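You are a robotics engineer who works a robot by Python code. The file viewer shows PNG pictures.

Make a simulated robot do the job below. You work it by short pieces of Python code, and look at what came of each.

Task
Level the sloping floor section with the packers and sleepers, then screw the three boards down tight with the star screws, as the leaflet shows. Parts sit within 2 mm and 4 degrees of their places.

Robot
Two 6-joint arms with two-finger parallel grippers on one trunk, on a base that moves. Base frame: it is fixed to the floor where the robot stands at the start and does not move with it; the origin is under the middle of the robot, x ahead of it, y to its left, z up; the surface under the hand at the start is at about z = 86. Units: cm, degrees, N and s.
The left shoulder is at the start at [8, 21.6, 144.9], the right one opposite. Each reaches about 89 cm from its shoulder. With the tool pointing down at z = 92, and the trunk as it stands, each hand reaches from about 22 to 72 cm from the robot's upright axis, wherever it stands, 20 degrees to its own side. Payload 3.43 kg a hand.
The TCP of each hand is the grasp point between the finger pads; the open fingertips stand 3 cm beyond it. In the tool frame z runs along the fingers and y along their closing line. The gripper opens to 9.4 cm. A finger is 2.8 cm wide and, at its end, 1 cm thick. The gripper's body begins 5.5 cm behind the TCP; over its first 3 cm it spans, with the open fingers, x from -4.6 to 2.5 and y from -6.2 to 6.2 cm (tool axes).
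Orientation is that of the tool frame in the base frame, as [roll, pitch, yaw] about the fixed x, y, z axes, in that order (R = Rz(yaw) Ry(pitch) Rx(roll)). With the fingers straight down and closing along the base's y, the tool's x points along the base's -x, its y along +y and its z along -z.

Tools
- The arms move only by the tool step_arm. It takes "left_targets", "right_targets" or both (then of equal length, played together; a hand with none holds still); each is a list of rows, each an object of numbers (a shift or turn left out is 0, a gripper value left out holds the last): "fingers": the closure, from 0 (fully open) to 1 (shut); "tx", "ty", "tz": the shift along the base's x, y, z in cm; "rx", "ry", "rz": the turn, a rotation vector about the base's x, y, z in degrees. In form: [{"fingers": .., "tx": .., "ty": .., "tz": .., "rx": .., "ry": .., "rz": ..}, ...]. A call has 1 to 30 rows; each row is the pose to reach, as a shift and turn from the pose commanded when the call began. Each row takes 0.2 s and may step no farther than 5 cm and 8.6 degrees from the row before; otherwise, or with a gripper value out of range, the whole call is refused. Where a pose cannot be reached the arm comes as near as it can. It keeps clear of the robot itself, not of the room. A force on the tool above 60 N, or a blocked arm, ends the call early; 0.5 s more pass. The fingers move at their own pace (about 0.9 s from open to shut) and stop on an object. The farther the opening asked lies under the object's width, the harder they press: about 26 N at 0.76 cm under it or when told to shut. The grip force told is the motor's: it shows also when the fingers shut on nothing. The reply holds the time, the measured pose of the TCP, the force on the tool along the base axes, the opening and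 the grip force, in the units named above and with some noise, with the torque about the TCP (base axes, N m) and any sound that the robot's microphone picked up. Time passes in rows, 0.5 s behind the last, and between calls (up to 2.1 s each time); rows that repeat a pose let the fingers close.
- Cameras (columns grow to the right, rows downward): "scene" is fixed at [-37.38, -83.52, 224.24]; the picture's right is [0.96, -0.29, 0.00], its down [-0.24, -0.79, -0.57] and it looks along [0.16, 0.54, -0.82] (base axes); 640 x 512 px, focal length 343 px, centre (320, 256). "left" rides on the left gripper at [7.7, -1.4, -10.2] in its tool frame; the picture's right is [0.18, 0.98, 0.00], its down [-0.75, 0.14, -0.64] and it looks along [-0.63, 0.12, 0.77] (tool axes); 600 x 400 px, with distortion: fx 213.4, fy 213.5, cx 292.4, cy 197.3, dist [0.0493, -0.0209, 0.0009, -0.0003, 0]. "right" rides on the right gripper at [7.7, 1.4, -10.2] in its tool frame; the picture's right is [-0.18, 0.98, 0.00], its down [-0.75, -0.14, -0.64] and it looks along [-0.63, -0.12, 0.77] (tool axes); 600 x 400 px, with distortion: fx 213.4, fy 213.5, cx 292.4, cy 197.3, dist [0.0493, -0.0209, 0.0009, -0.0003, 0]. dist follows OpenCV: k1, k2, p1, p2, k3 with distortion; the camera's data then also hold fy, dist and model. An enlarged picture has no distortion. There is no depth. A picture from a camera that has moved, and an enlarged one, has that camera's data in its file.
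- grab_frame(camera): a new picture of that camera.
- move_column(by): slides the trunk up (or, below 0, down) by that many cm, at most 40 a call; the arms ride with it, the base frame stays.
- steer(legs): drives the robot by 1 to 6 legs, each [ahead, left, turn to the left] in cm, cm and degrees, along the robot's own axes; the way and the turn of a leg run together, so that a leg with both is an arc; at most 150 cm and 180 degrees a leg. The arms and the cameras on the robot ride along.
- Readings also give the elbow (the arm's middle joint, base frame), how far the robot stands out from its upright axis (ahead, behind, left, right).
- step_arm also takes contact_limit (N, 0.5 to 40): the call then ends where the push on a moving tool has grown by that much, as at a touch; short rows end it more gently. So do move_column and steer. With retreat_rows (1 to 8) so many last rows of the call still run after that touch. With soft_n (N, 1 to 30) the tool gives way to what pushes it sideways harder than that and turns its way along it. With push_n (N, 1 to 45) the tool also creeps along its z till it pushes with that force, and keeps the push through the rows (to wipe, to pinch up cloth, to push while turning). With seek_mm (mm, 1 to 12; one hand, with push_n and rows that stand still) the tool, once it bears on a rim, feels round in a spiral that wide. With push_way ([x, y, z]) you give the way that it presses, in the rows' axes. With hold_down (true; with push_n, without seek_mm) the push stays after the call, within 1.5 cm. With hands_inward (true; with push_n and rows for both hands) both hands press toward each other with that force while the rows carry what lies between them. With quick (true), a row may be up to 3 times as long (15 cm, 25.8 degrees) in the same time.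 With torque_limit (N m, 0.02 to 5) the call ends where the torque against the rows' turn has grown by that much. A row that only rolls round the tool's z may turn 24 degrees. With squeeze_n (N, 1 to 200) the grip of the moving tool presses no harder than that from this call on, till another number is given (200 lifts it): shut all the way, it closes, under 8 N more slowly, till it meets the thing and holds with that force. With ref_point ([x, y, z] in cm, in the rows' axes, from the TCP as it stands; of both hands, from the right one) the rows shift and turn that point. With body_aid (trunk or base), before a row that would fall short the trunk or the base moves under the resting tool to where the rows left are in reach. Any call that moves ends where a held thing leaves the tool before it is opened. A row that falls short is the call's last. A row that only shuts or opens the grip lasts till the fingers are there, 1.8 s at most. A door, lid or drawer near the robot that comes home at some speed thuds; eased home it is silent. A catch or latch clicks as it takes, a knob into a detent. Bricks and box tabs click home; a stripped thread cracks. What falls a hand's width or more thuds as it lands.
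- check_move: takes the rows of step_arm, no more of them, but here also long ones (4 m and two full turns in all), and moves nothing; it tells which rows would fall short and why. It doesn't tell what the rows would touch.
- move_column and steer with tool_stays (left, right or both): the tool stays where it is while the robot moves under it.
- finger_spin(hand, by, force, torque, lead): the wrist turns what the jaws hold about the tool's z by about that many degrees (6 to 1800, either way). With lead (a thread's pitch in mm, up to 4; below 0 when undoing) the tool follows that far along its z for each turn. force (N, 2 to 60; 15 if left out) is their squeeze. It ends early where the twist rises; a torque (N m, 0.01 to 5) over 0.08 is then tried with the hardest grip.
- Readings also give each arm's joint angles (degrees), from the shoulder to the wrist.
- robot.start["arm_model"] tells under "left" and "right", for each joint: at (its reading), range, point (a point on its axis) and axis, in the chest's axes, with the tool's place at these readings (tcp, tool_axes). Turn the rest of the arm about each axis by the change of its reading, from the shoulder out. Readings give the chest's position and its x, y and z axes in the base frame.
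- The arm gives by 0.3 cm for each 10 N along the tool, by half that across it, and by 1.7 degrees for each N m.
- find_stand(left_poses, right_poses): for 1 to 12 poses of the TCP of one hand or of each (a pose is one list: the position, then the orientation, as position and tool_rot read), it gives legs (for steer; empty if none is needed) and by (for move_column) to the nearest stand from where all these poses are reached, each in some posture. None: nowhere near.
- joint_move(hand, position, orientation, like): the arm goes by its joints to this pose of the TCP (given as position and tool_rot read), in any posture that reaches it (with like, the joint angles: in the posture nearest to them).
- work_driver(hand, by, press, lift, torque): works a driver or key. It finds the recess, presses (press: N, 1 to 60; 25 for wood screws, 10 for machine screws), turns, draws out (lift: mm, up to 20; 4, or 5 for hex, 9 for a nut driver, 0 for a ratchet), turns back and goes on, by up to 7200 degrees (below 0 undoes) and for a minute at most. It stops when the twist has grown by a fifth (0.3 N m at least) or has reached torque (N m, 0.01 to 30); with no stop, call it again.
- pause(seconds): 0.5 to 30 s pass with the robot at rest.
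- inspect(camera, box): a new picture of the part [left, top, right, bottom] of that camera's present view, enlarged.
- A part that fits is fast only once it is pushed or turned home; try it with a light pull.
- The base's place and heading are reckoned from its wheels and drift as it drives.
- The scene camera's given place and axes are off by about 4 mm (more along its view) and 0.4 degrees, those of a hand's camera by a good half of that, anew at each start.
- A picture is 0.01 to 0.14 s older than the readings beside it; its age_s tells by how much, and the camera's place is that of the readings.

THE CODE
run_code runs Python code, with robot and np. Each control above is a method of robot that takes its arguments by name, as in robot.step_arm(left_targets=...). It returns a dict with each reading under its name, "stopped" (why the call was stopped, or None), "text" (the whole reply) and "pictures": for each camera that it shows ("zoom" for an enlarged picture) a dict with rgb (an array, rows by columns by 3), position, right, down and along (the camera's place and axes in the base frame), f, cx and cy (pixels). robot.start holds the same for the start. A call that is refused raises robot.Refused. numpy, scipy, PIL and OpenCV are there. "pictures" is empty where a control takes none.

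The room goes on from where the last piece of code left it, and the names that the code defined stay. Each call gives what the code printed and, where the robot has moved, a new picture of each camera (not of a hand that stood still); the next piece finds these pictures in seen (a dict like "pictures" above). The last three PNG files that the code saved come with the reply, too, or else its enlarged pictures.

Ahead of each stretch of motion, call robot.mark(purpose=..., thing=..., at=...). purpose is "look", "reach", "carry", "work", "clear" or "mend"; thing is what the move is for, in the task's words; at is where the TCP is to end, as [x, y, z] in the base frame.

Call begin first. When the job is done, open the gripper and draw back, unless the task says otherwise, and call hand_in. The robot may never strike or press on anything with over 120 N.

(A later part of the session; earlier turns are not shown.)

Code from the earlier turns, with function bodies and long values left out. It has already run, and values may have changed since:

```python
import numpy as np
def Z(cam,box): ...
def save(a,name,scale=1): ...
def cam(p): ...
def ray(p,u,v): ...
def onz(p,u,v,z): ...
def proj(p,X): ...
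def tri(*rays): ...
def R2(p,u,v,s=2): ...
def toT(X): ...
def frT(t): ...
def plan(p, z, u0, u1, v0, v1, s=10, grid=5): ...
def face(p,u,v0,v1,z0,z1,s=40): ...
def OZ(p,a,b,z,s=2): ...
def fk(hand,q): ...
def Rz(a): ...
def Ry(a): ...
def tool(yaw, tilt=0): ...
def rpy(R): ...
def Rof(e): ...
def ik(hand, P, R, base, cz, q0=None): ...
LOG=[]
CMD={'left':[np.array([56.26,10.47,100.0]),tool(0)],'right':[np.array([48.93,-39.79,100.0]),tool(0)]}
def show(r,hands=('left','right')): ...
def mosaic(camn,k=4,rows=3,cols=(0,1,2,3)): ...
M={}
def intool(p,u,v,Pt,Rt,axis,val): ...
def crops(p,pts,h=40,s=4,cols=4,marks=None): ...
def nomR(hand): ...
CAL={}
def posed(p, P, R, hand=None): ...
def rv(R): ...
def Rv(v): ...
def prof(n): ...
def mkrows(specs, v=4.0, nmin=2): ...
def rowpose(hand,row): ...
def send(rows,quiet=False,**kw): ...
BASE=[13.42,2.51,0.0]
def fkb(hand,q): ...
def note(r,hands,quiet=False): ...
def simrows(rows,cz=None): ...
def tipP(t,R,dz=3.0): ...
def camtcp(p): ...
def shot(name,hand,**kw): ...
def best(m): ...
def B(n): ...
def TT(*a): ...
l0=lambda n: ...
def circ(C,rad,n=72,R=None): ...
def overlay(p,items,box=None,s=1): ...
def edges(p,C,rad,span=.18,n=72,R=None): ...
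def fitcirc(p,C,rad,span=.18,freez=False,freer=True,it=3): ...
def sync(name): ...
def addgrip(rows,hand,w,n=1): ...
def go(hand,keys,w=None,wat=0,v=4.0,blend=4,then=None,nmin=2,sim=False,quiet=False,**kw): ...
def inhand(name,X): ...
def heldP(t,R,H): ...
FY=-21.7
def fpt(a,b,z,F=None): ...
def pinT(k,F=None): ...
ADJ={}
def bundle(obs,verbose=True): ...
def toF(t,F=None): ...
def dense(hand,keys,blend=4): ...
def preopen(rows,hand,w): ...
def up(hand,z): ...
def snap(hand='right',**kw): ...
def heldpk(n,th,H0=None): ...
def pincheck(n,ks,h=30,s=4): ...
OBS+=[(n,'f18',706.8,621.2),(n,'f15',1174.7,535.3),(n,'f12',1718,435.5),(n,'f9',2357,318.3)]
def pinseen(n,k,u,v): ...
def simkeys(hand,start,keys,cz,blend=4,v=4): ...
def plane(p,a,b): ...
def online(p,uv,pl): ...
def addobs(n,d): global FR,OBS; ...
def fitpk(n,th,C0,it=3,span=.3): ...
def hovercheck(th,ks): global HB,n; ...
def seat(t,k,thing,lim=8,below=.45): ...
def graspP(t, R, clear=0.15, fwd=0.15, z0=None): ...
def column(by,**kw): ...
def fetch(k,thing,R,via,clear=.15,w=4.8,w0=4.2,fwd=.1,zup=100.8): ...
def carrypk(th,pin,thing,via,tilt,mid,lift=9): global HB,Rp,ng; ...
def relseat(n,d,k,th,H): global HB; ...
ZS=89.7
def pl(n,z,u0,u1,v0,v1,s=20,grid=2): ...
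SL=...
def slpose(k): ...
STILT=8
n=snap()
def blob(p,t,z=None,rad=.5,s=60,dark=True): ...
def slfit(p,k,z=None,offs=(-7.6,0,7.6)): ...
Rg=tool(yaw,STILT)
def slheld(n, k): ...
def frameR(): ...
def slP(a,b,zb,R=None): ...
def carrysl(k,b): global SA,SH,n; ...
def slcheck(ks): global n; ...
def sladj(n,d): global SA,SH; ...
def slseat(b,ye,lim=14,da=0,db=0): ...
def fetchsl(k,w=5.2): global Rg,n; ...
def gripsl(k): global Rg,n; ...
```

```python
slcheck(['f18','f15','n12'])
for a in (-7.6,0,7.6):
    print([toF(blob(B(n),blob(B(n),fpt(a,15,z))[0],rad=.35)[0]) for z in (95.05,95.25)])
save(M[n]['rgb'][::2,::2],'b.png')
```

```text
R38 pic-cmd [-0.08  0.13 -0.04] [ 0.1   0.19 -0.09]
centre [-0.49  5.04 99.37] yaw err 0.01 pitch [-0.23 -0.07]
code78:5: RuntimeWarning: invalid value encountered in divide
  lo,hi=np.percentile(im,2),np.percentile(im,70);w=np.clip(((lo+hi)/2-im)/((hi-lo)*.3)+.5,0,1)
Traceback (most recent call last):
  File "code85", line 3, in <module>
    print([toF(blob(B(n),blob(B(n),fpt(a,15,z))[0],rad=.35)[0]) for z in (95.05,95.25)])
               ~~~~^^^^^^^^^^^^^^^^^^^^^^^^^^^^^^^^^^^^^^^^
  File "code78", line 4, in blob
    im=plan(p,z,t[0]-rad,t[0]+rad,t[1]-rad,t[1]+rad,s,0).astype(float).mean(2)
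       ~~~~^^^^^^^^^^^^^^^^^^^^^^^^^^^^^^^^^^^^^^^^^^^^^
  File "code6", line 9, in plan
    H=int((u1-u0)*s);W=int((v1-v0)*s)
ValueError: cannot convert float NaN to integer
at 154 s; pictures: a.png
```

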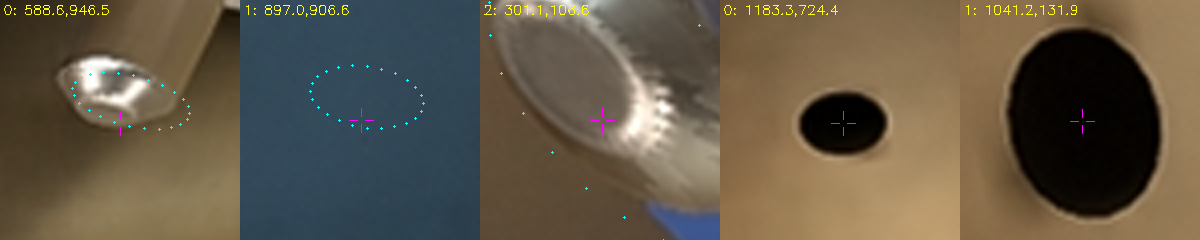

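```python
ye=sladj(n,dict(f18=(585,943.5),n12=(292.4,96.4)))
pa=ADJ[n][0]
for a in (0,7.6):
    print([toF(blob(pa,blob(pa,fpt(a,15,z))[0],rad=.35)[0]) for z in (95.05,95.25)])
r=slseat(5,ye,da=0.0);save(np.zeros((8,8,3)),'a.png')
```

```text
FR [59.71 23.38 -3.37 18.81  9.99 94.7 ] mount [-0.04 -0.03  0.03  0.18 -0.1   0.09]
pose adj [ 0.01  0.02 -0.01] [ 0.01 -0.    0.  ]
centre [-0.42  5.05 99.37] yaw err 0.12 H [-0.12  0.02  0.77]
[array([-0.02, 15.08, 95.05]), array([-0.16, 14.95, 95.25])]
[array([ 7.61, 15.09, 95.05]), array([ 7.37, 14.96, 95.25])]
t 156.9 stopped None chest [13.3, 2.57, 146.68] []
F [2.7, 0.2, 4.4] M [0.13, 0.07, -0.02] top centre [-0.06  4.93 95.05]
at 157 s; pictures: scene, right, a.png
```

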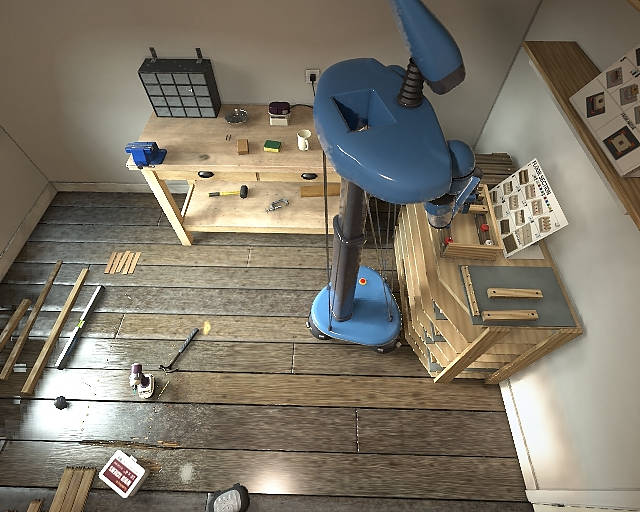

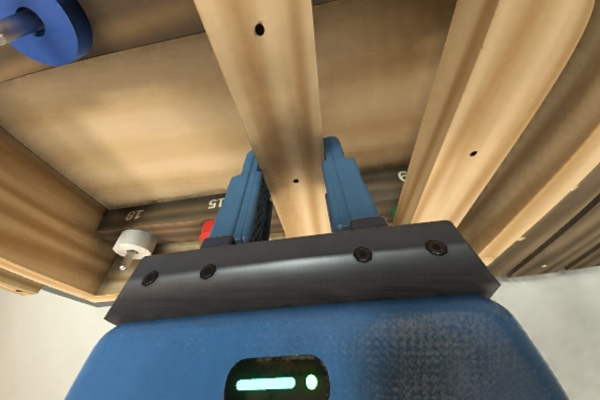

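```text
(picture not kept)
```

```python
r=fetchsl('s2')
```

```text
R39 pic-cmd [-0.01 -0.01  0.32] [ 0.03 -0.39 -0.1 ]
top centre [ 0.    5.   95.07]
right 19 rows; margin 8.2 err 0.00 minJ4 73 elbow z 111 end q [ 25.  17.   0.  83.   1. -92.  -6.] elbowT [ 40.05 -13.21 113.19]
every row is in reach
right cmdT [ 74.59 -17.13  94.52] meas-cmd [-0.02 -0.2  -0.11] [-0.12  0.25 -0.19] fk-cmd [ 0.1  -0.12  0.02] [-0.18  0.12 -0.02] 
   F [0.9, 0.2, 0.1] M [0.02, -0.01, 0.0] w 5.22 gf 0.1 q [25.0, 16.9, 0.0, 82.6, 0.7, -91.6, -6.5]
t 162.0 stopped None chest [13.33, 2.63, 146.86] []
at 162 s; pictures: scene, right, a.png
```

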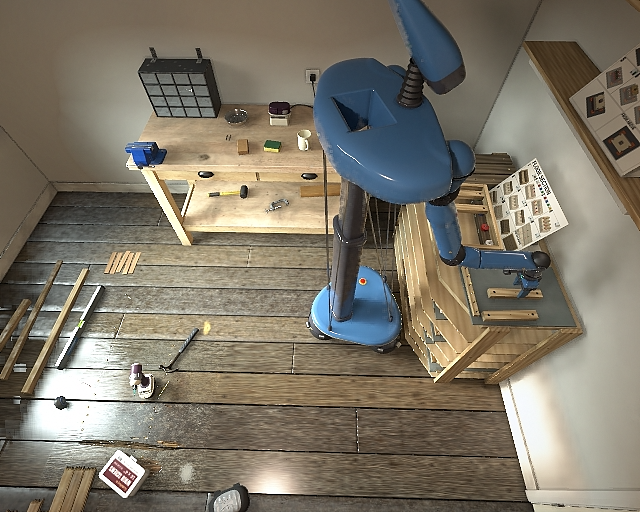

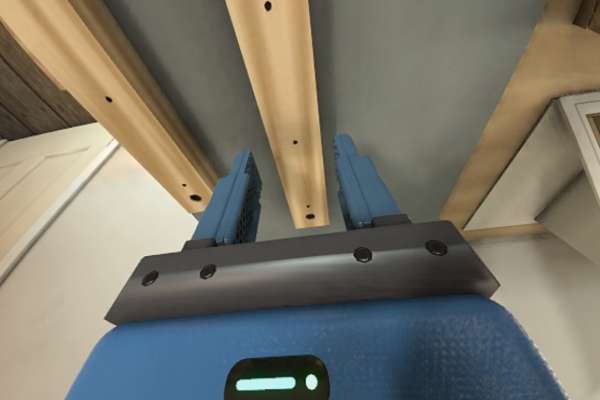

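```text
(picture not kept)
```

```python
r=gripsl('s2');NS1=n
SL['s1']=slfit(B(n),'s1',offs=(0,7.6))
```

```text
R40 pic-cmd [-0.04 -0.21 -0.16] [-0.11  0.21 -0.17]
   s2 0 [ 74.7  -17.12  89.7 ] dia 0.34
   s2 7.6 [ 82.28 -17.2   89.7 ] dia 0.34
s2 centre [ 74.7  -17.12] yaw -18.61 scale 0.9985
right cmdT [ 74.64 -17.15  90.52] meas-cmd [-0.01 -0.11 -0.17] [-0.12  0.25 -0.02] fk-cmd [0.06 0.01 0.01] [-0.16  0.11  0.07] 
   F [0.3, 0.9, 0.3] M [0.0, -0.03, 0.0] w 3.72 gf 26.1 q [24.9, 16.9, 0.0, 75.4, 0.7, -84.4, -6.4]
t 164.0 stopped None chest [13.32, 2.64, 146.86] []
   s1 0 [ 69.42 -27.78  89.7 ] dia 0.34
   s1 7.6 [ 77.01 -27.47  89.7 ] dia 0.34
s1 centre [ 69.42 -27.78] yaw -15.61 scale 0.9998
at 164 s; pictures: scene, right, a.png
```

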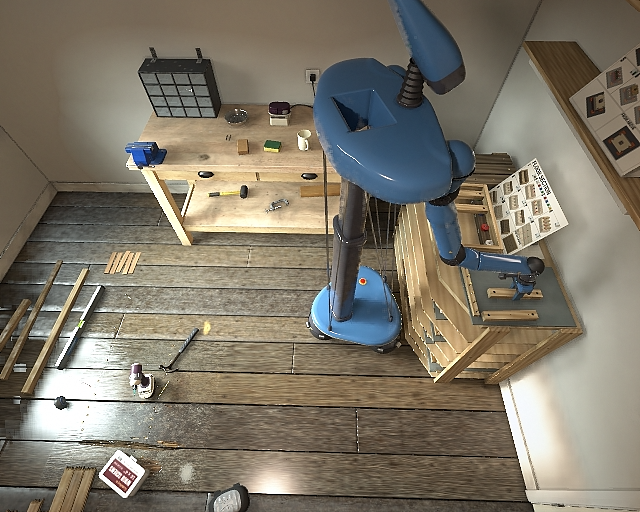

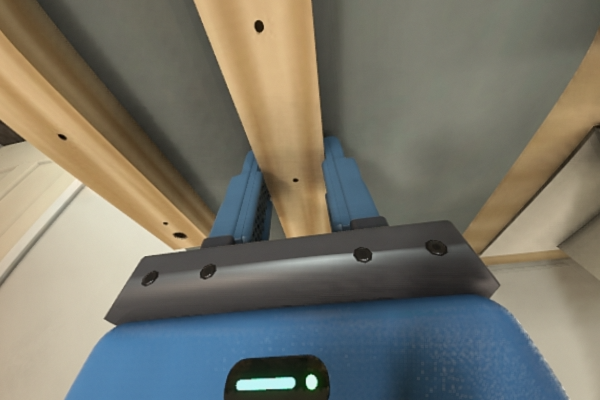

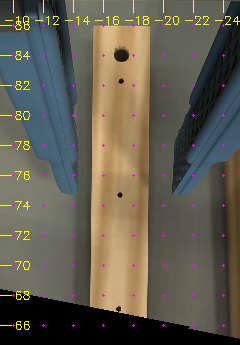

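```python
r=carrysl('s2',-5);save(np.zeros((8,8,3)),'a.png')
```

```text
R41 pic-cmd [-0.12  0.02 -0.14] [-0.02  0.23 -0.01]
pilots [ 74.72 -17.14  89.7 ] [ 67.11 -17.06  89.7 ] 0.3409929347115849 0.34431408238380107 scale 0.9988 top [ 74.71 -17.14  89.71]
H [0.03 0.03 0.74] axes [[-0.9906, -0.0016, -0.1369], [-0.0012, 1.0, -0.0029], [0.1369, -0.0027, -0.9906]]
right 19 rows; margin 8.7 err 0.00 minJ4 77 elbow z 110 end q [ -27.   13.    0.   99.   -6. -106.   47.] elbowT [ 34.3   -3.36 112.27]
every row is in reach
right cmdT [ 58.85  18.39 100.14] meas-cmd [-0.11  0.18  0.02] [0.21 0.1  0.1 ] fk-cmd [0.   0.22 0.15] [ 0.38 -0.05  0.18] 
   F [-0.5, 0.4, -0.6] M [0.06, -0.01, 0.0] w 3.72 gf 26.5 q [-27.4, 12.6, 0.0, 99.1, -5.9, -106.3, 46.6]
t 168.2 stopped None chest [13.3, 2.66, 146.86] []
at 168 s; pictures: scene, right, a.png
```

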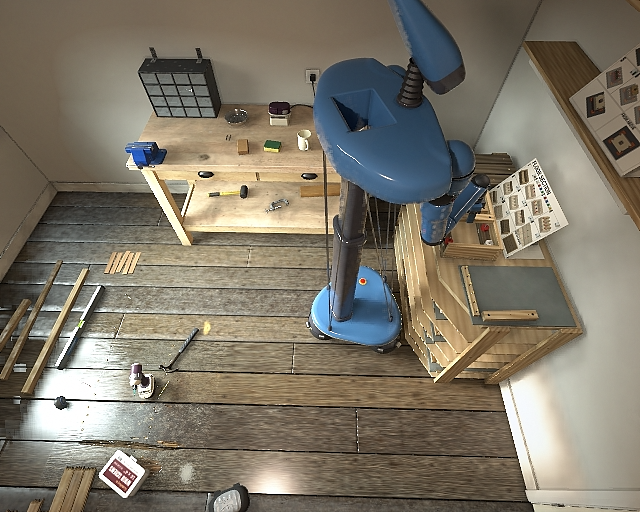

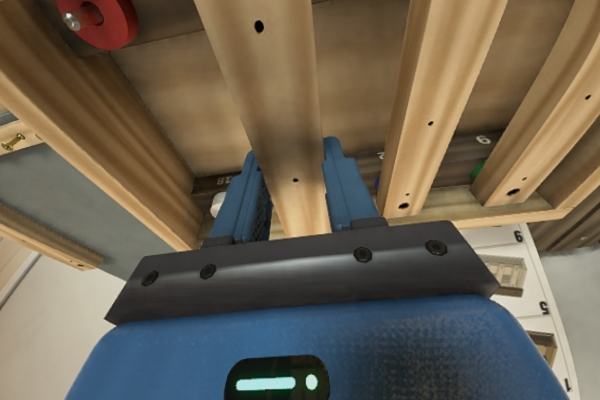

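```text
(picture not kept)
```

```python
slcheck(['f18','n15'])
```

```text
R42 pic-cmd [-0.15  0.1  -0.01] [0.33 0.09 0.12]
centre [-0.63 -4.85 99.48] yaw err 0.14 pitch [-0.14  0.3 ]
at 168 s; pictures: a.png
```

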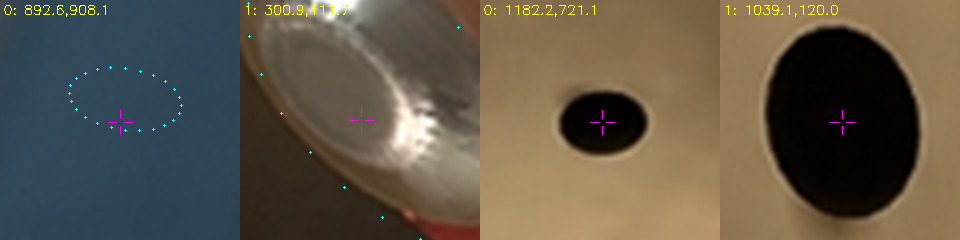

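```python
ye=sladj(n,dict(n15=(293.4,104.5)))
pa=ADJ[n][0]
for b in (5,15):
  for a in (0,7.6): print(toF(blob(pa,blob(pa,fpt(a,b,95.1))[0],rad=.35)[0]))
r=slseat(-5,ye,da=0.02);save(np.zeros((8,8,3)),'a.png')
```

```text
FR [59.72 23.38 -3.36 18.81  9.99 94.7 ] mount [-0.03 -0.03  0.03  0.19 -0.1   0.09]
pose adj [-0.01  0.03 -0.02] [ 0.01 -0.   -0.01]
centre [-0.59 -4.84 99.47] yaw err 0.24 H [-0.04  0.02  0.74]
[-0.    5.01 95.1 ]
[ 7.59  5.02 95.1 ]
[-0.04 15.02 95.1 ]
[ 7.56 15.03 95.1 ]
t 171.1 stopped None chest [13.22, 2.47, 146.82] []
F [-1.5, -0.5, 6.9] M [-0.02, 0.2, 0.03] top centre [ 0.01 -5.08 95.02]
at 171 s; pictures: scene, right, a.png
```

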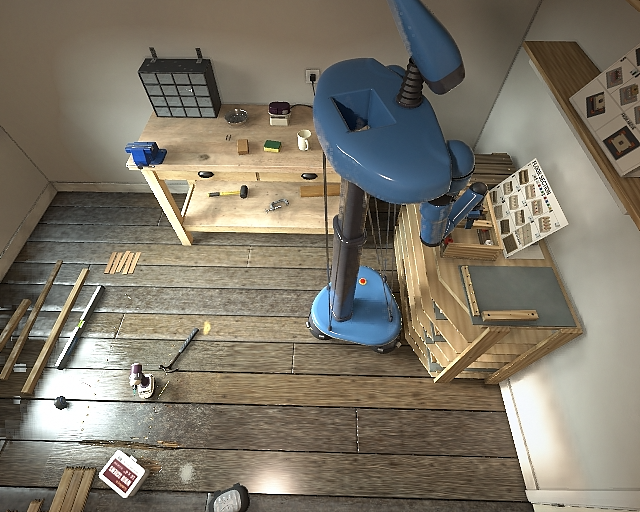

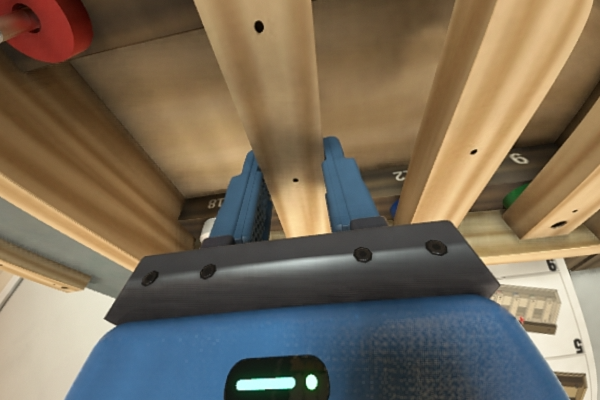

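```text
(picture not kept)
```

```python
r=fetchsl('s1',w=5.0)
```

```text
R43 pic-cmd [-0.01  0.01  0.42] [-0.14 -0.2  -0.3 ]
top centre [ 0.09 -4.99 95.09]
right 19 rows; margin 7.3 err 0.00 minJ4 88 elbow z 111 end q [ 40.  13.   0.  88.   3. -94. -24.] elbowT [ 36.98 -15.89 112.32]
every row is in reach
right cmdT [ 69.36 -27.79  94.52] meas-cmd [ 0.    0.01 -0.25] [ 0.    0.   -0.19] fk-cmd [ 0.06 -0.   -0.23] [-0.01 -0.01 -0.09] 
   F [0.3, 0.9, -0.4] M [0.0, -0.03, -0.02] w 5.04 gf 0.0 q [40.1, 12.8, 0.0, 87.9, 3.3, -93.4, -24.0]
t 176.7 stopped None chest [13.37, 2.58, 146.8] []
at 177 s; pictures: scene, right, a.png
```

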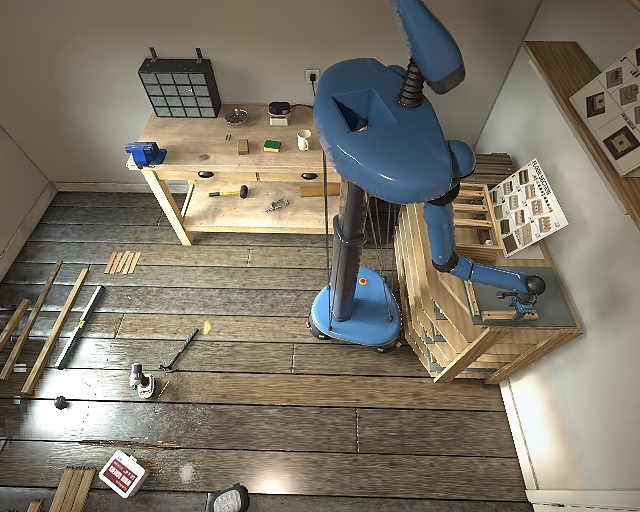

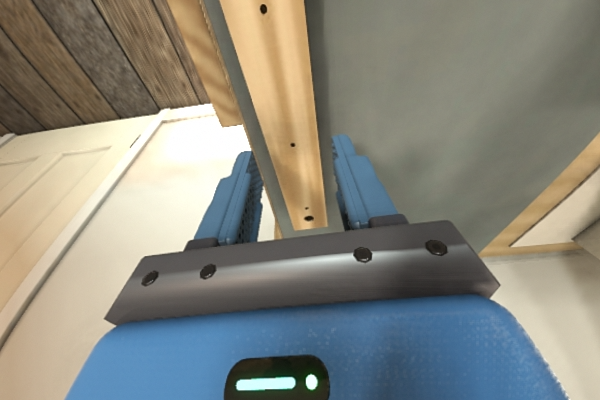

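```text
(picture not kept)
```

```python
r=gripsl('s1')
```

```text
R44 pic-cmd [-0.11  0.   -0.3 ] [ 0.   -0.   -0.16]
   s1 0 [ 69.44 -27.82  89.7 ] dia 0.34
   s1 7.6 [ 77.04 -27.51  89.7 ] dia 0.34
s1 centre [ 69.44 -27.82] yaw -15.69 scale 0.9999
right cmdT [ 69.38 -27.85  90.52] meas-cmd [-0.07 -0.04 -0.04] [0.15 0.17 0.3 ] fk-cmd [ 0.05 -0.04  0.15] [-0.06 -0.01  0.21] 
   F [0.2, 0.2, -0.4] M [0.04, 0.03, 0.02] w 3.74 gf 26.2 q [40.2, 12.8, 0.0, 81.4, 3.3, -86.9, -24.7]
t 178.7 stopped None chest [13.37, 2.55, 146.79] []
at 179 s; pictures: scene, right, a.png
```

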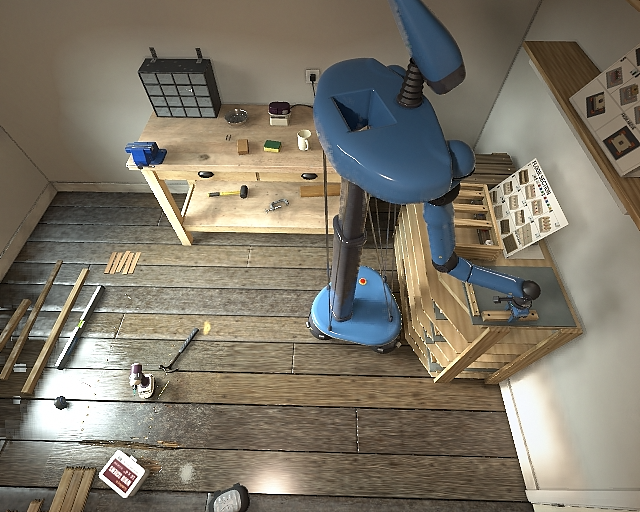

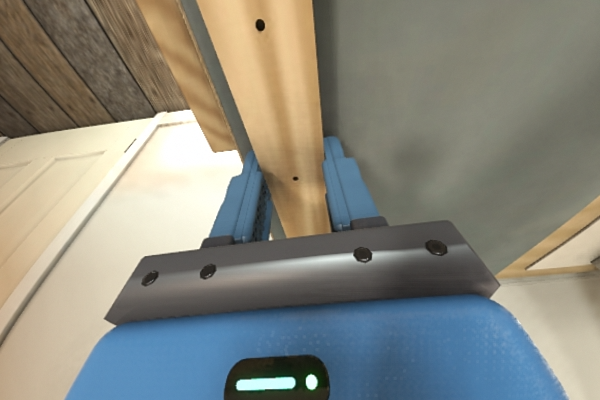

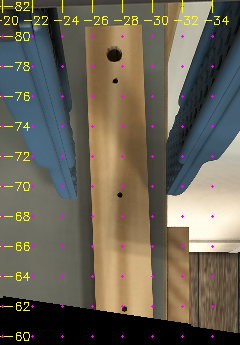

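```python
r=carrysl('s1',-15);save(np.zeros((8,8,3)),'a.png')
```

```text
R45 pic-cmd [-0.07  0.05  0.02] [0.12 0.04 0.21]
pilots [ 69.45 -27.83  89.7 ] [ 61.85 -28.13  89.7 ] 0.3415153265693868 0.34385792291953066 scale 0.9992 top [ 69.44 -27.83  89.71]
H [0.06 0.03 0.88] axes [[-0.9904, -0.0055, -0.1382], [-0.0056, 1.0, 0.0004], [0.1382, 0.0012, -0.9904]]
right 18 rows; margin 6.9 err 0.00 minJ4 83 elbow z 110 end q [ -16.    2.    0.  112.   -5. -108.   36.] elbowT [ 30.35  -8.68 110.76]
every row is in reach
right cmdT [ 58.27   8.4  100.28] meas-cmd [-0.14 -0.05  0.07] [-0.02 -0.27  0.05] fk-cmd [-0.03 -0.05  0.09] [-0.02 -0.44 -0.05] 
   F [-0.4, -0.3, -0.5] M [0.01, -0.02, -0.01] w 3.74 gf 25.2 q [-16.5, 1.8, 0.0, 112.9, -5.2, -107.9, 35.7]
t 182.8 stopped None chest [13.37, 2.56, 146.8] []
at 183 s; pictures: scene, right, a.png
```

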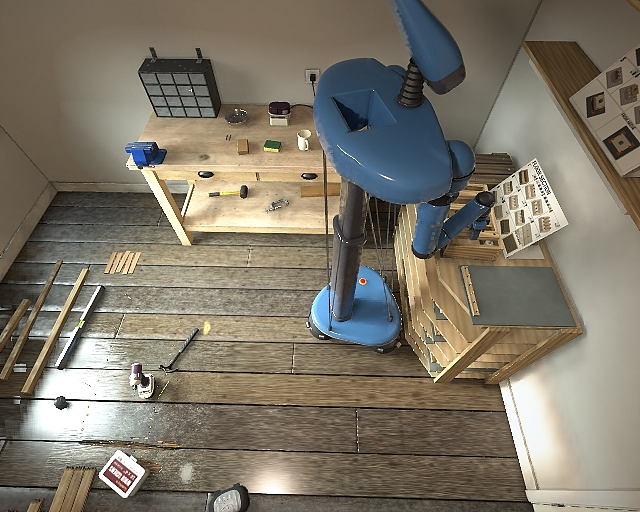

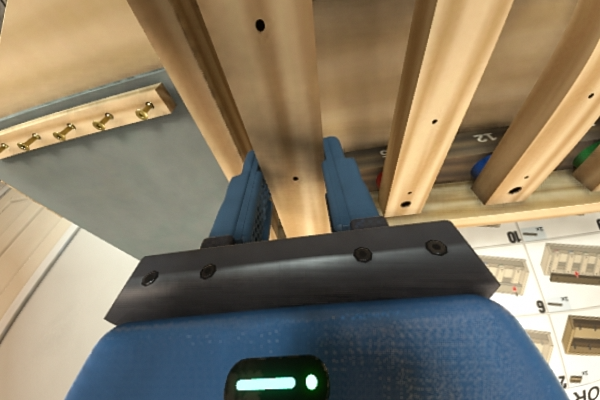

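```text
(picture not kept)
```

```python
_pinT=pinT
def pinT(k,F=None):
    if isinstance(k,tuple): return fpt(k[0],k[1],k[2],F)
    return _pinT(k,F)
def pilots(n,lst,z=95.1,p=None,rad=.5):
    d={};p=p or B(n)
    for a,b in lst:
        try:
            t,_=blob(p,fpt(a,b,z),rad=rad);t,dia=blob(p,t,rad=.35)
        except Exception: print(a,b,'not seen');continue
        print(a,b,toF(t),'dia %.2f'%dia)
        if .27<dia<.4: d[(a,b,z)]=tuple(proj(p,frT(t))[0])
    return d
slcheck(['n15']);d=pilots(n,[(0,-5),(7.6,-5),(0,5),(7.6,5),(7.6,15)])
```

```text
R46 pic-cmd [-0.18 -0.05  0.13] [ 0.1  -0.31 -0.13]
centre [ -0.56 -15.08  99.49] yaw err -0.05 pitch [0.33 0.14]
0 -5 [ 0.09 -4.87 95.1 ] dia 0.34
7.6 -5 [ 7.74 -4.9  95.1 ] dia 0.34
0 5 [ 0.09  5.22 95.1 ] dia 0.34
7.6 5 [ 7.74  5.2  95.1 ] dia 0.33
7.6 15 not seen
at 183 s; pictures: a.png
```

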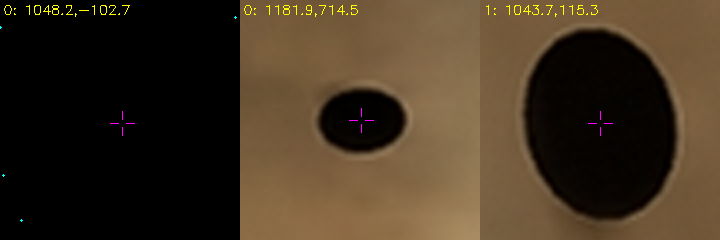

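```python
ye=sladj(n,d)
r=slseat(-15,ye,da=0.0);save(np.zeros((8,8,3)),'a.png')
```

```text
FR [59.72 23.37 -3.35 18.81  9.99 94.63] mount [-0.03 -0.03  0.1   0.15 -0.1   0.11]
pose adj [-0.04 -0.01 -0.06] [-0.    0.02 -0.02]
centre [ -0.54 -15.11  99.37] yaw err 0.04 H [-0.    0.02  0.96]
t 185.5 stopped None chest [13.22, 2.46, 146.82] []
F [-0.8, -1.5, 8.1] M [-0.01, 0.23, -0.03] top centre [  0.1  -15.13  95.1 ]
at 186 s; pictures: scene, right, a.png
```

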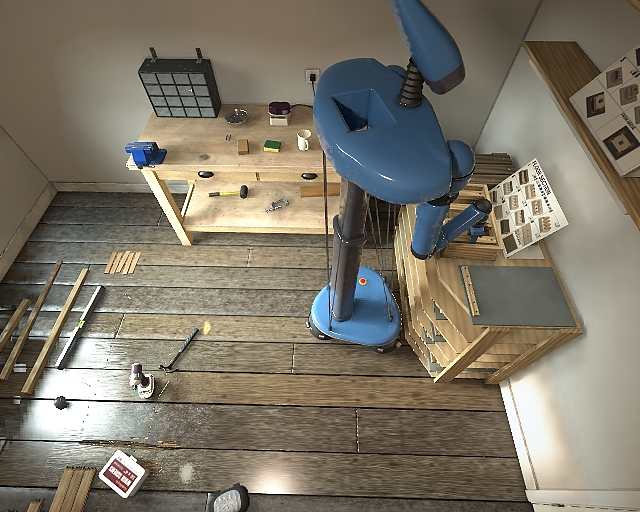

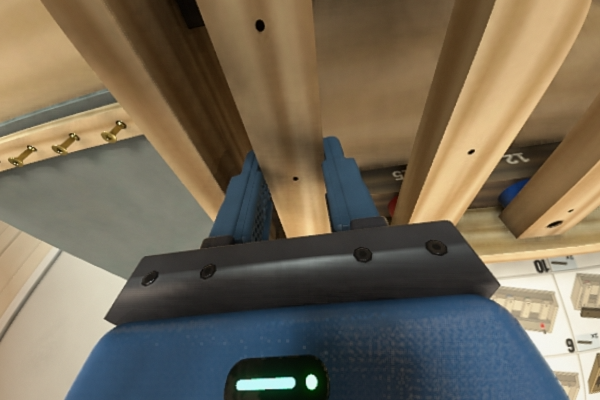

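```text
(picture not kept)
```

```python
OBS=[o for o in OBS if not isinstance(o[1],tuple)];x=bundle(OBS,False);FR=x[:6];print(FR,x[6:18])
XM=x[6:18].copy()
n=snap();P,R=best(M[n]);print('top centre',toF(toT(P+R@SH)))
nl=snap('left');print(nl)
zb2=Z('scene',[425,140,525,205])
save(M['R34']['rgb'][:,1500:],'a.png',.8)
save(np.hstack([plan(B('R34'),89.8,55,101,42,82,14,2),plan(zb2,89.8,55,101,42,82,14,2)]),'b.png')
save(M[nl]['rgb'][350:1000,900:1800],'c.png',1.3)
```

```text
[59.72 23.38 -3.36 18.81  9.99 94.7 ] [-0.03 -0.03  0.03  0.19 -0.1   0.09 -0.09  0.05  0.06  0.18 -0.17  0.04]
R47 pic-cmd [0.01 0.08 0.29] [ 0.01  0.15 -0.13]
top centre [  0.08 -14.98  95.05]
L48 pic-cmd [ 0.07 -0.08  0.25] [-0.12 -0.19  0.16]
L48
at 186 s; pictures: a.png, b.png, c.png
```

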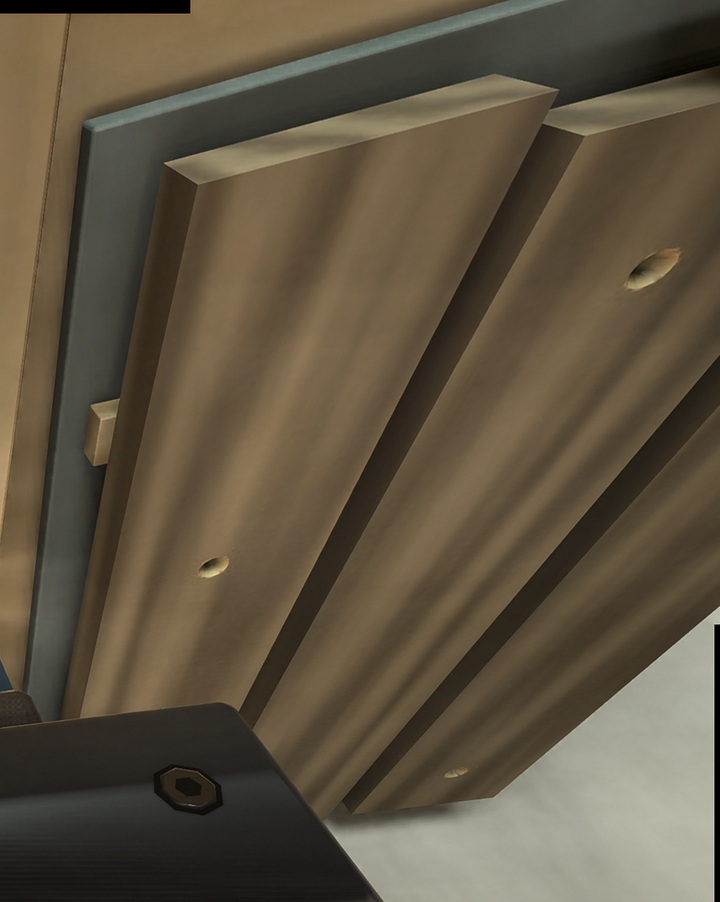

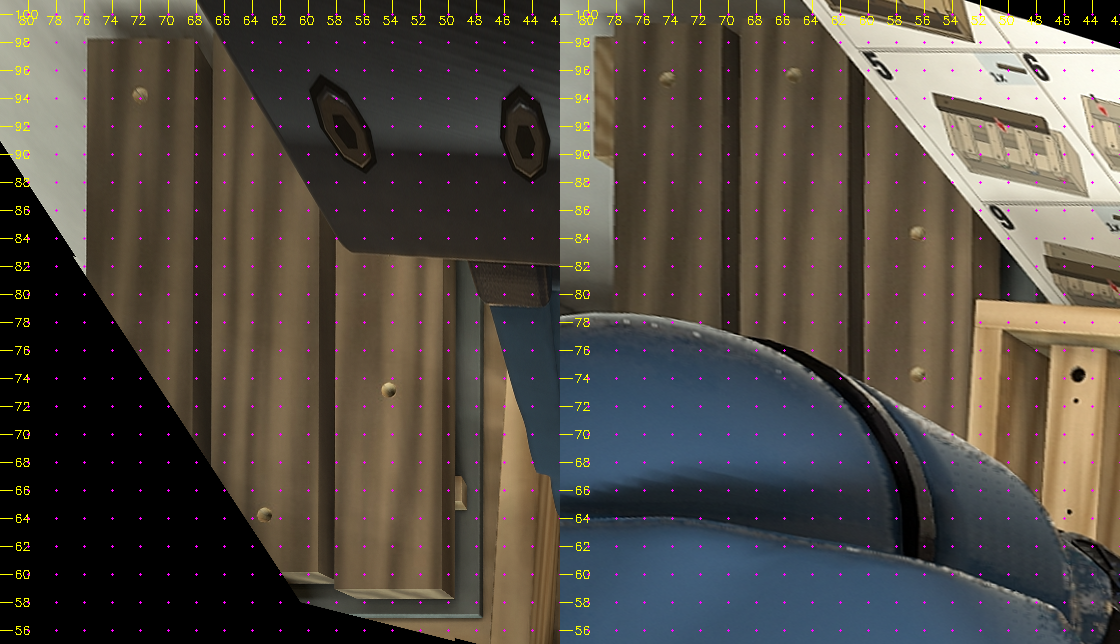

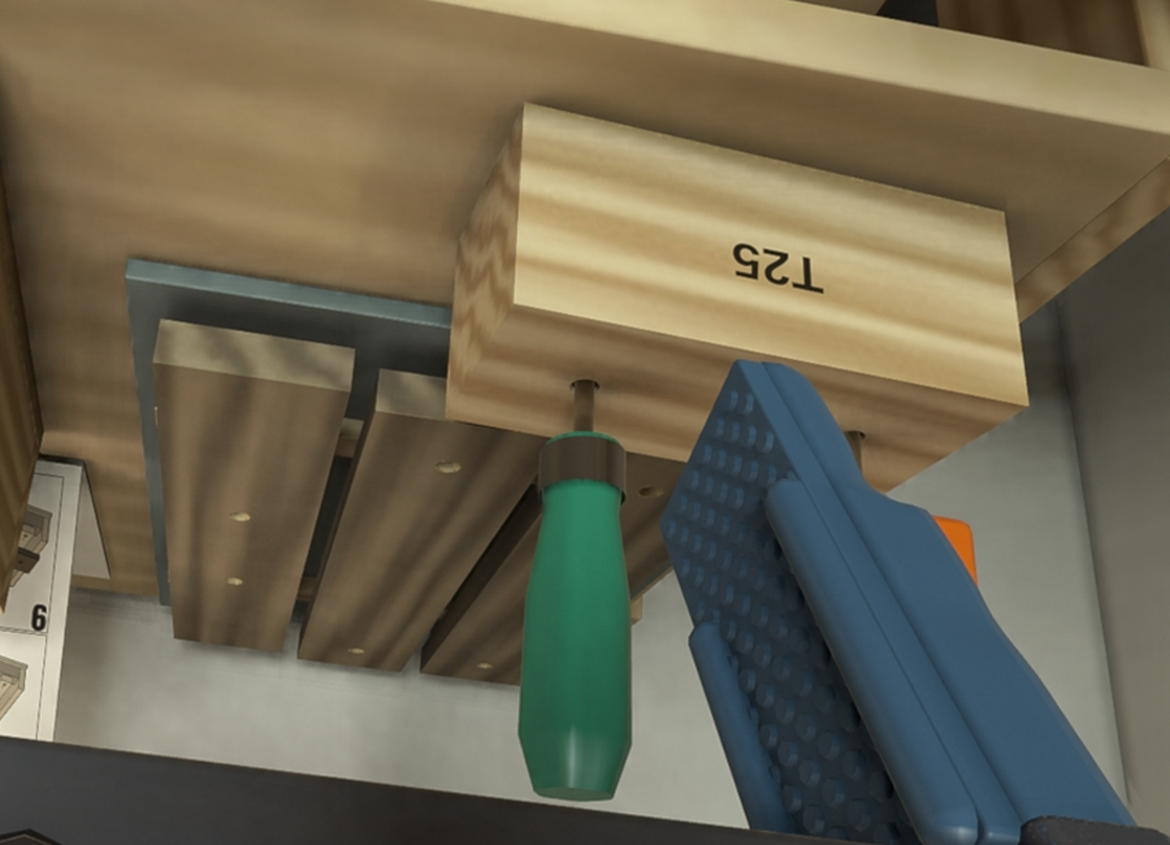

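```python
for h,j in (('right',0),('left',6)):
    CAL[h]=[CAL[h][0]+XM[j:j+3],Rv(XM[j+3:j+6])@CAL[h][1]]
FRA=FR.copy()
CMD['right'][0]=CMD['right'][0]-[0,0,.35]
Rr=tool(0,10);Rl=tool(0,10)
rows=mkrows({'right':dict(keys=[(up('right',101),CMD['right'][1],.6),(frT([57,-3,101]),tool(-12,12)),(frT([56.5,-14,99]),Rr)],blend=[1.8,5],w=2.6,wat=.6),
 'left':dict(keys=[(frT([44,47,104]),tool(-8,20)),(frT([55,46,102]),Rl)],blend=6)});preopen(rows,'right',4.4);simrows(rows)
ck=robot.check_move(**rows)['text'];print(ck);assert 'every row' in ck
robot.mark(purpose='clear',thing='sleeper',at=frT([56.5,-14,99]).tolist())
r=send(rows);save(np.zeros((8,8,3)),'a.png')
robot.mark(purpose='reach',thing='board',at=frT([70.5,52,106]).tolist())
r=column(3.9);print(r['trunk travel left (down, up)'])
```

```text
left 12 rows; margin 6.6 err 0.00 minJ4 103 elbow z 110 end q [   4.   12.    0.  103.    1. -105.   -3.] elbowT [ 23.39  33.68 112.22]
right 12 rows; margin 6.8 err 0.00 minJ4 105 elbow z 110 end q [  26.  -12.    0.  124.    4. -103.  -24.] elbowT [ 22.58 -11.02 110.6 ]
every row is in reach
left cmdT [ 55.  46. 102.] meas-cmd [0.03 0.12 0.01] [-0.2   0.   -0.13] fk-cmd [0.04 0.13 0.06] [-0.25 -0.05 -0.17] 
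   F [0.6, -0.1, -0.5] M [-0.02, -0.02, 0.01] w 9.39 gf 0.1 q [4.0, 12.3, 0.0, 102.6, 1.0, -104.9, -3.8]
right cmdT [ 56.5 -14.   99. ] meas-cmd [0.02 0.14 0.03] [0.1  0.   0.02] fk-cmd [0.13 0.15 0.08] [0.17 0.12 0.1 ] 
   F [0.4, 0.7, -0.8] M [-0.03, 0.02, -0.02] w 2.63 gf 0.1 q [25.3, -11.4, 0.0, 123.8, 4.5, -103.5, -24.0]
t 189.7 stopped None chest [13.3, 2.46, 146.69] []
right cmdT [ 56.5  -14.   102.83] meas-cmd [0.04 0.05 0.1 ] [ 0.   0.1 -0. ] fk-cmd [0.1  0.18 0.18] [0.1  0.16 0.07] 
   F [0.4, 0.1, 1.0] M [-0.01, -0.03, -0.02] w 2.63 gf 0.1 q [25.2, -11.4, 0.0, 124.0, 4.4, -103.7, -23.9]
t 190.8 stopped None chest [13.37, 2.44, 150.6] []
[-83.8, 0.2]
at 191 s; pictures: scene, right, left, a.png
```

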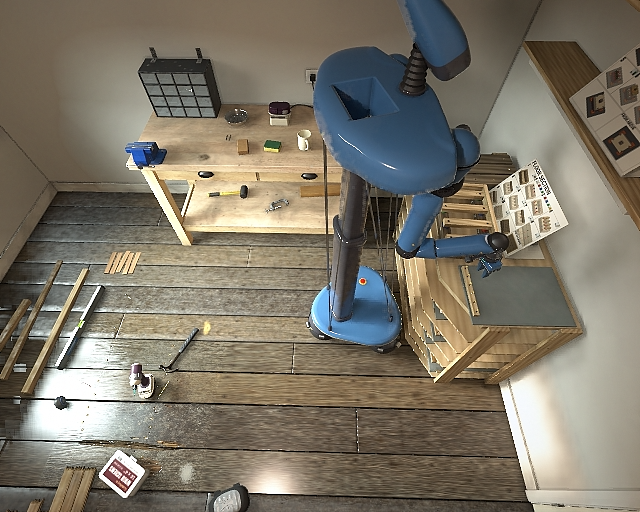

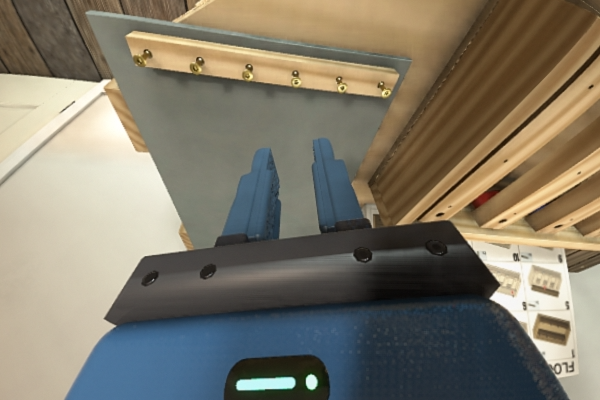

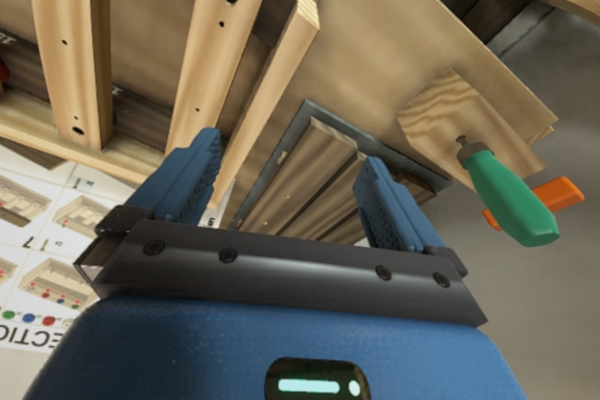

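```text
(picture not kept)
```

```python
nr=snap('right');nl=snap('left');NA_R,NA_L=nr,nl
save(M[nl]['rgb'][200:1100,1150:2400],'a.png')
save(M[nr]['rgb'][100:500,450:1650],'b.png')
z=Z('scene',[325,200,415,310]);save(z['rgb'],'c.png')
```

```text
R49 pic-cmd [0.03 0.13 0.07] [ 0.07  0.31 -0.14]
L50 pic-cmd [-0.02  0.18 -0.05] [-0.23 -0.12 -0.11]
at 191 s; pictures: a.png, b.png, c.png
```

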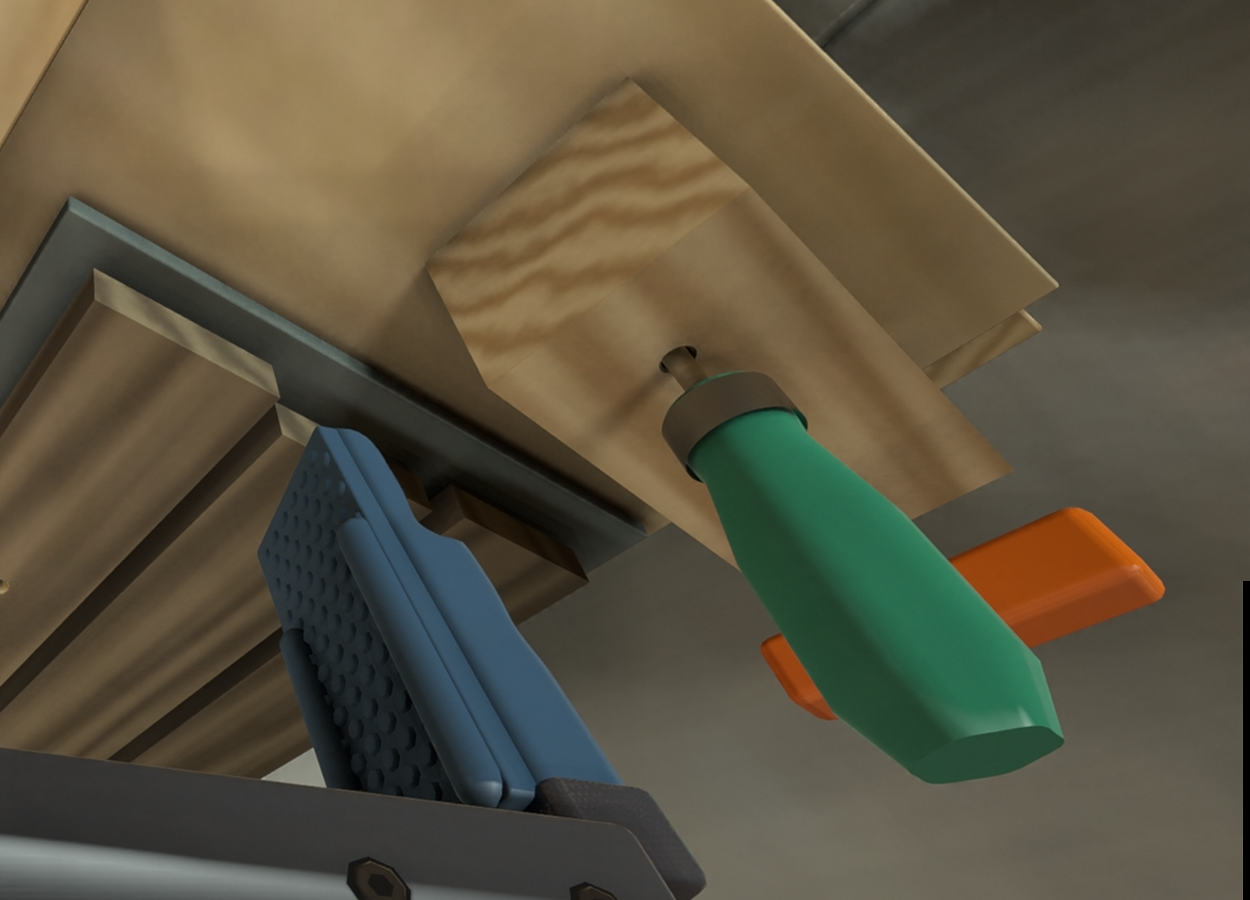

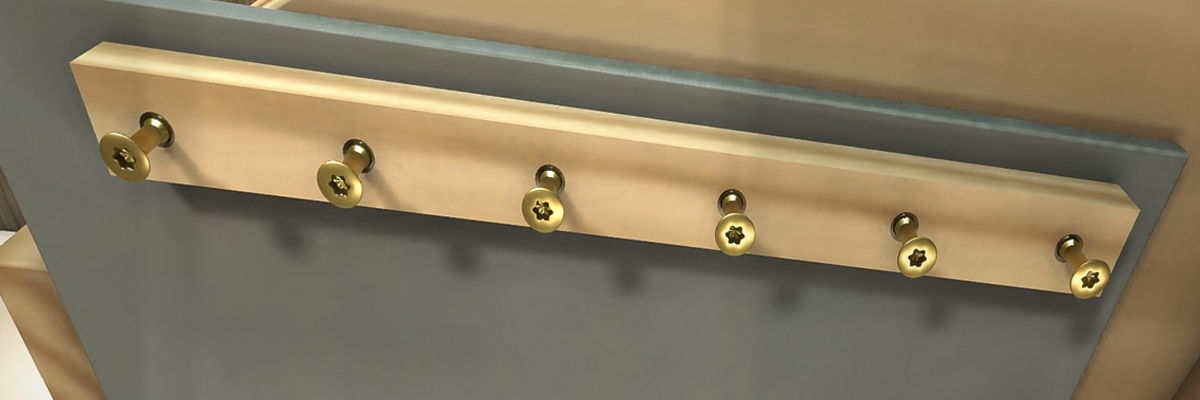

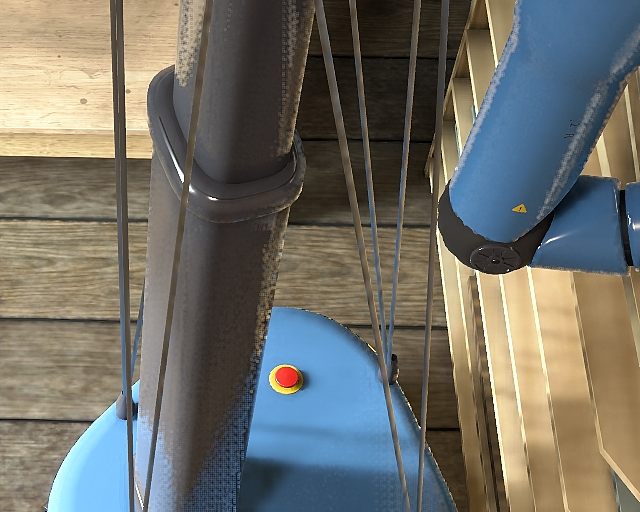

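```python
a=lambda x,y:('L50',1150+x,200+y);b=lambda x,y:('L48',900+(x+.5)/1.3-.5,350+(y+.5)/1.3-.5)
print('block front right top',TT(a(748,187),b(513,303)));print('block front left top',TT(a(1013,470),b(1028,405)));print('block back right top',TT(a(488,386),b(446,417)))
print('green hole',TT(a(678,359),b(584,385)));print('green top',TT(a(985,753),b(572,793)))
print('bA near right top',TT(a(96,301),b(153,362)),'bottom',TT(a(94,268),b(160,320)));print('bA near left top',TT(a(279,398),b(351,390)))
print('bC near left top',TT(a(588,580),('L1',1100+1084,971)))
print('key bar top front',TT(a(1160,585),(l0('zl2'),1075/2,533/2)),'bottom front',TT(a(1072,508),(l0('zl2'),975/2,455/2)))
print('key hole',toT(onz(B('L48'),*b(856,436)[1:],92.9)))
H49=[(124,157),(340,184),(543,211),(735,234),(917,257),(1090,280)]
H20=[(311,365),(464,331),(624,294),(793,257),(972,218),(1162,178)]
SCR=[]
for (u,v),(u2,v2) in zip(H49,H20):
    X,e=TT(('R49',450+u,100+v),('R20',(u2+.5)/1.5-.5,560+(v2+.5)/1.5-.5));print('screw head',X,e);SCR.append(X)
print('rack hole',TT(('R49',450+1069,100+248),('R20',1175/1.5,560+109/1.5)))
print('head dia',np.linalg.norm(onz(B('R49'),450+714,334,SCR[3][2])-onz(B('R49'),450+756,334,SCR[3][2])))
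def drive(uT,vT,head,**kw):
    # constant-twist leg from the present stand to (u,v) in table axes with the given heading
    old=list(BASE);d=frT([uT,vT,0])[:2]-np.array(BASE[:2]);dh=head-BASE[2]
    leg=(Rz(-(BASE[2]+dh/2))@np.r_[d,0])[:2]
    if abs(dh)>.1: leg=leg*np.radians(dh/2)/np.sin(np.radians(dh/2))
    print('leg',leg,dh);r=robot.steer(legs=[[float(leg[0]),float(leg[1]),float(dh)]],**kw);LOG.append(r)
    ax=np.array(r['chest axes']);hd=np.degrees(np.arctan2(ax[0][1],ax[0][0]))
    BASE[:]=[r['chest position'][0]+.08,r['chest position'][1],hd]
    for h in CMD:
        CMD[h][0]=Rz(hd-old[2])@(CMD[h][0]-[old[0],old[1],0])+[BASE[0],BASE[1],0];CMD[h][1]=Rz(hd-old[2])@CMD[h][1]
    note(r,['left','right']);print('base',r['robot x, y, heading'],'T',toT([BASE[0],BASE[1],0]),hd);return r
r=drive(17.3,27.4,-18)
```

```text
block front right top (array([47.04, 61.21, 93.23]), array([0.01, 0.01]))
block front left top (array([48.07, 77.21, 93.22]), array([0.06, 0.06]))
block back right top (array([54.02, 60.82, 93.2 ]), array([0.01, 0.01]))
green hole (array([50.73, 64.49, 93.23]), array([0.04, 0.04]))
green top (array([ 50.7 ,  64.45, 105.8 ]), array([0.04, 0.04]))
bA near right top (array([59.  , 50.4 , 90.03]), array([0., 0.])) bottom (array([58.96, 50.36, 88.19]), array([0.03, 0.03]))
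bA near left top (array([59.06, 57.96, 89.91]), array([0.01, 0.01]))
bC near left top (array([59.7 , 75.34, 90.14]), array([0.03, 0.03]))
key bar top front (array([47.62, 73.6 , 99.93]), array([0.01, 0.01])) bottom front (array([47.7 , 72.78, 97.64]), array([0.05, 0.05]))
key hole [51.75 73.97 92.9 ]
screw head [ 55.58 -26.75  90.48] [0.02 0.02]
screw head [ 55.57 -22.27  90.49] [0.01 0.01]
screw head [ 55.58 -17.83  90.47] [0.03 0.03]
screw head [ 55.55 -13.37  90.49] [0.01 0.01]
screw head [55.54 -8.93 90.52] [0.01 0.01]
screw head [55.55 -4.5  90.58] [0. 0.]
rack hole (array([55.52, -4.51, 88.81]), array([0., 0.]))
head dia 0.9891377687875728
leg [ 8.55 19.86] -18.0
left cmdT [ 63.44  49.21 105.88] meas-cmd [ 0.18  0.01 -0.12] [ 0.11 -0.14  0.04] fk-cmd [ 0.05 -0.04  0.15] [-0.02 -0.07 -0.05] 
   F [1.1, -0.2, 0.0] M [0.04, -0.03, 0.01] w 9.39 gf 0.0 q [3.9, 12.4, 0.0, 102.7, 1.0, -105.0, -3.8]
right cmdT [ 54.27 -10.05 102.97] meas-cmd [ 0.04  0.08 -0.07] [ 0.02 -0.09  0.05] fk-cmd [ 0.11 -0.01  0.1 ] [-0.03 -0.11  0.07] 
   F [-0.3, 0.3, -0.2] M [0.02, -0.01, 0.01] w 2.63 gf 0.1 q [25.2, -11.3, 0.0, 124.0, 4.4, -103.7, -23.9]
t 196.6 stopped stopped in leg 1: the robot was blocked (the scanner: something stands in the base's way); the commanded pose is now the measured one chest [18.84, 12.7, 150.58] ["stopped in leg 1: the robot was blocked (the scanner: something stands in the base's way); the commanded pose is now the measured one"]
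base [18.88, 13.04, -10.0] T [14.07 17.93  0.  ] -10.235664173920535
at 197 s; pictures: scene, right, left
```

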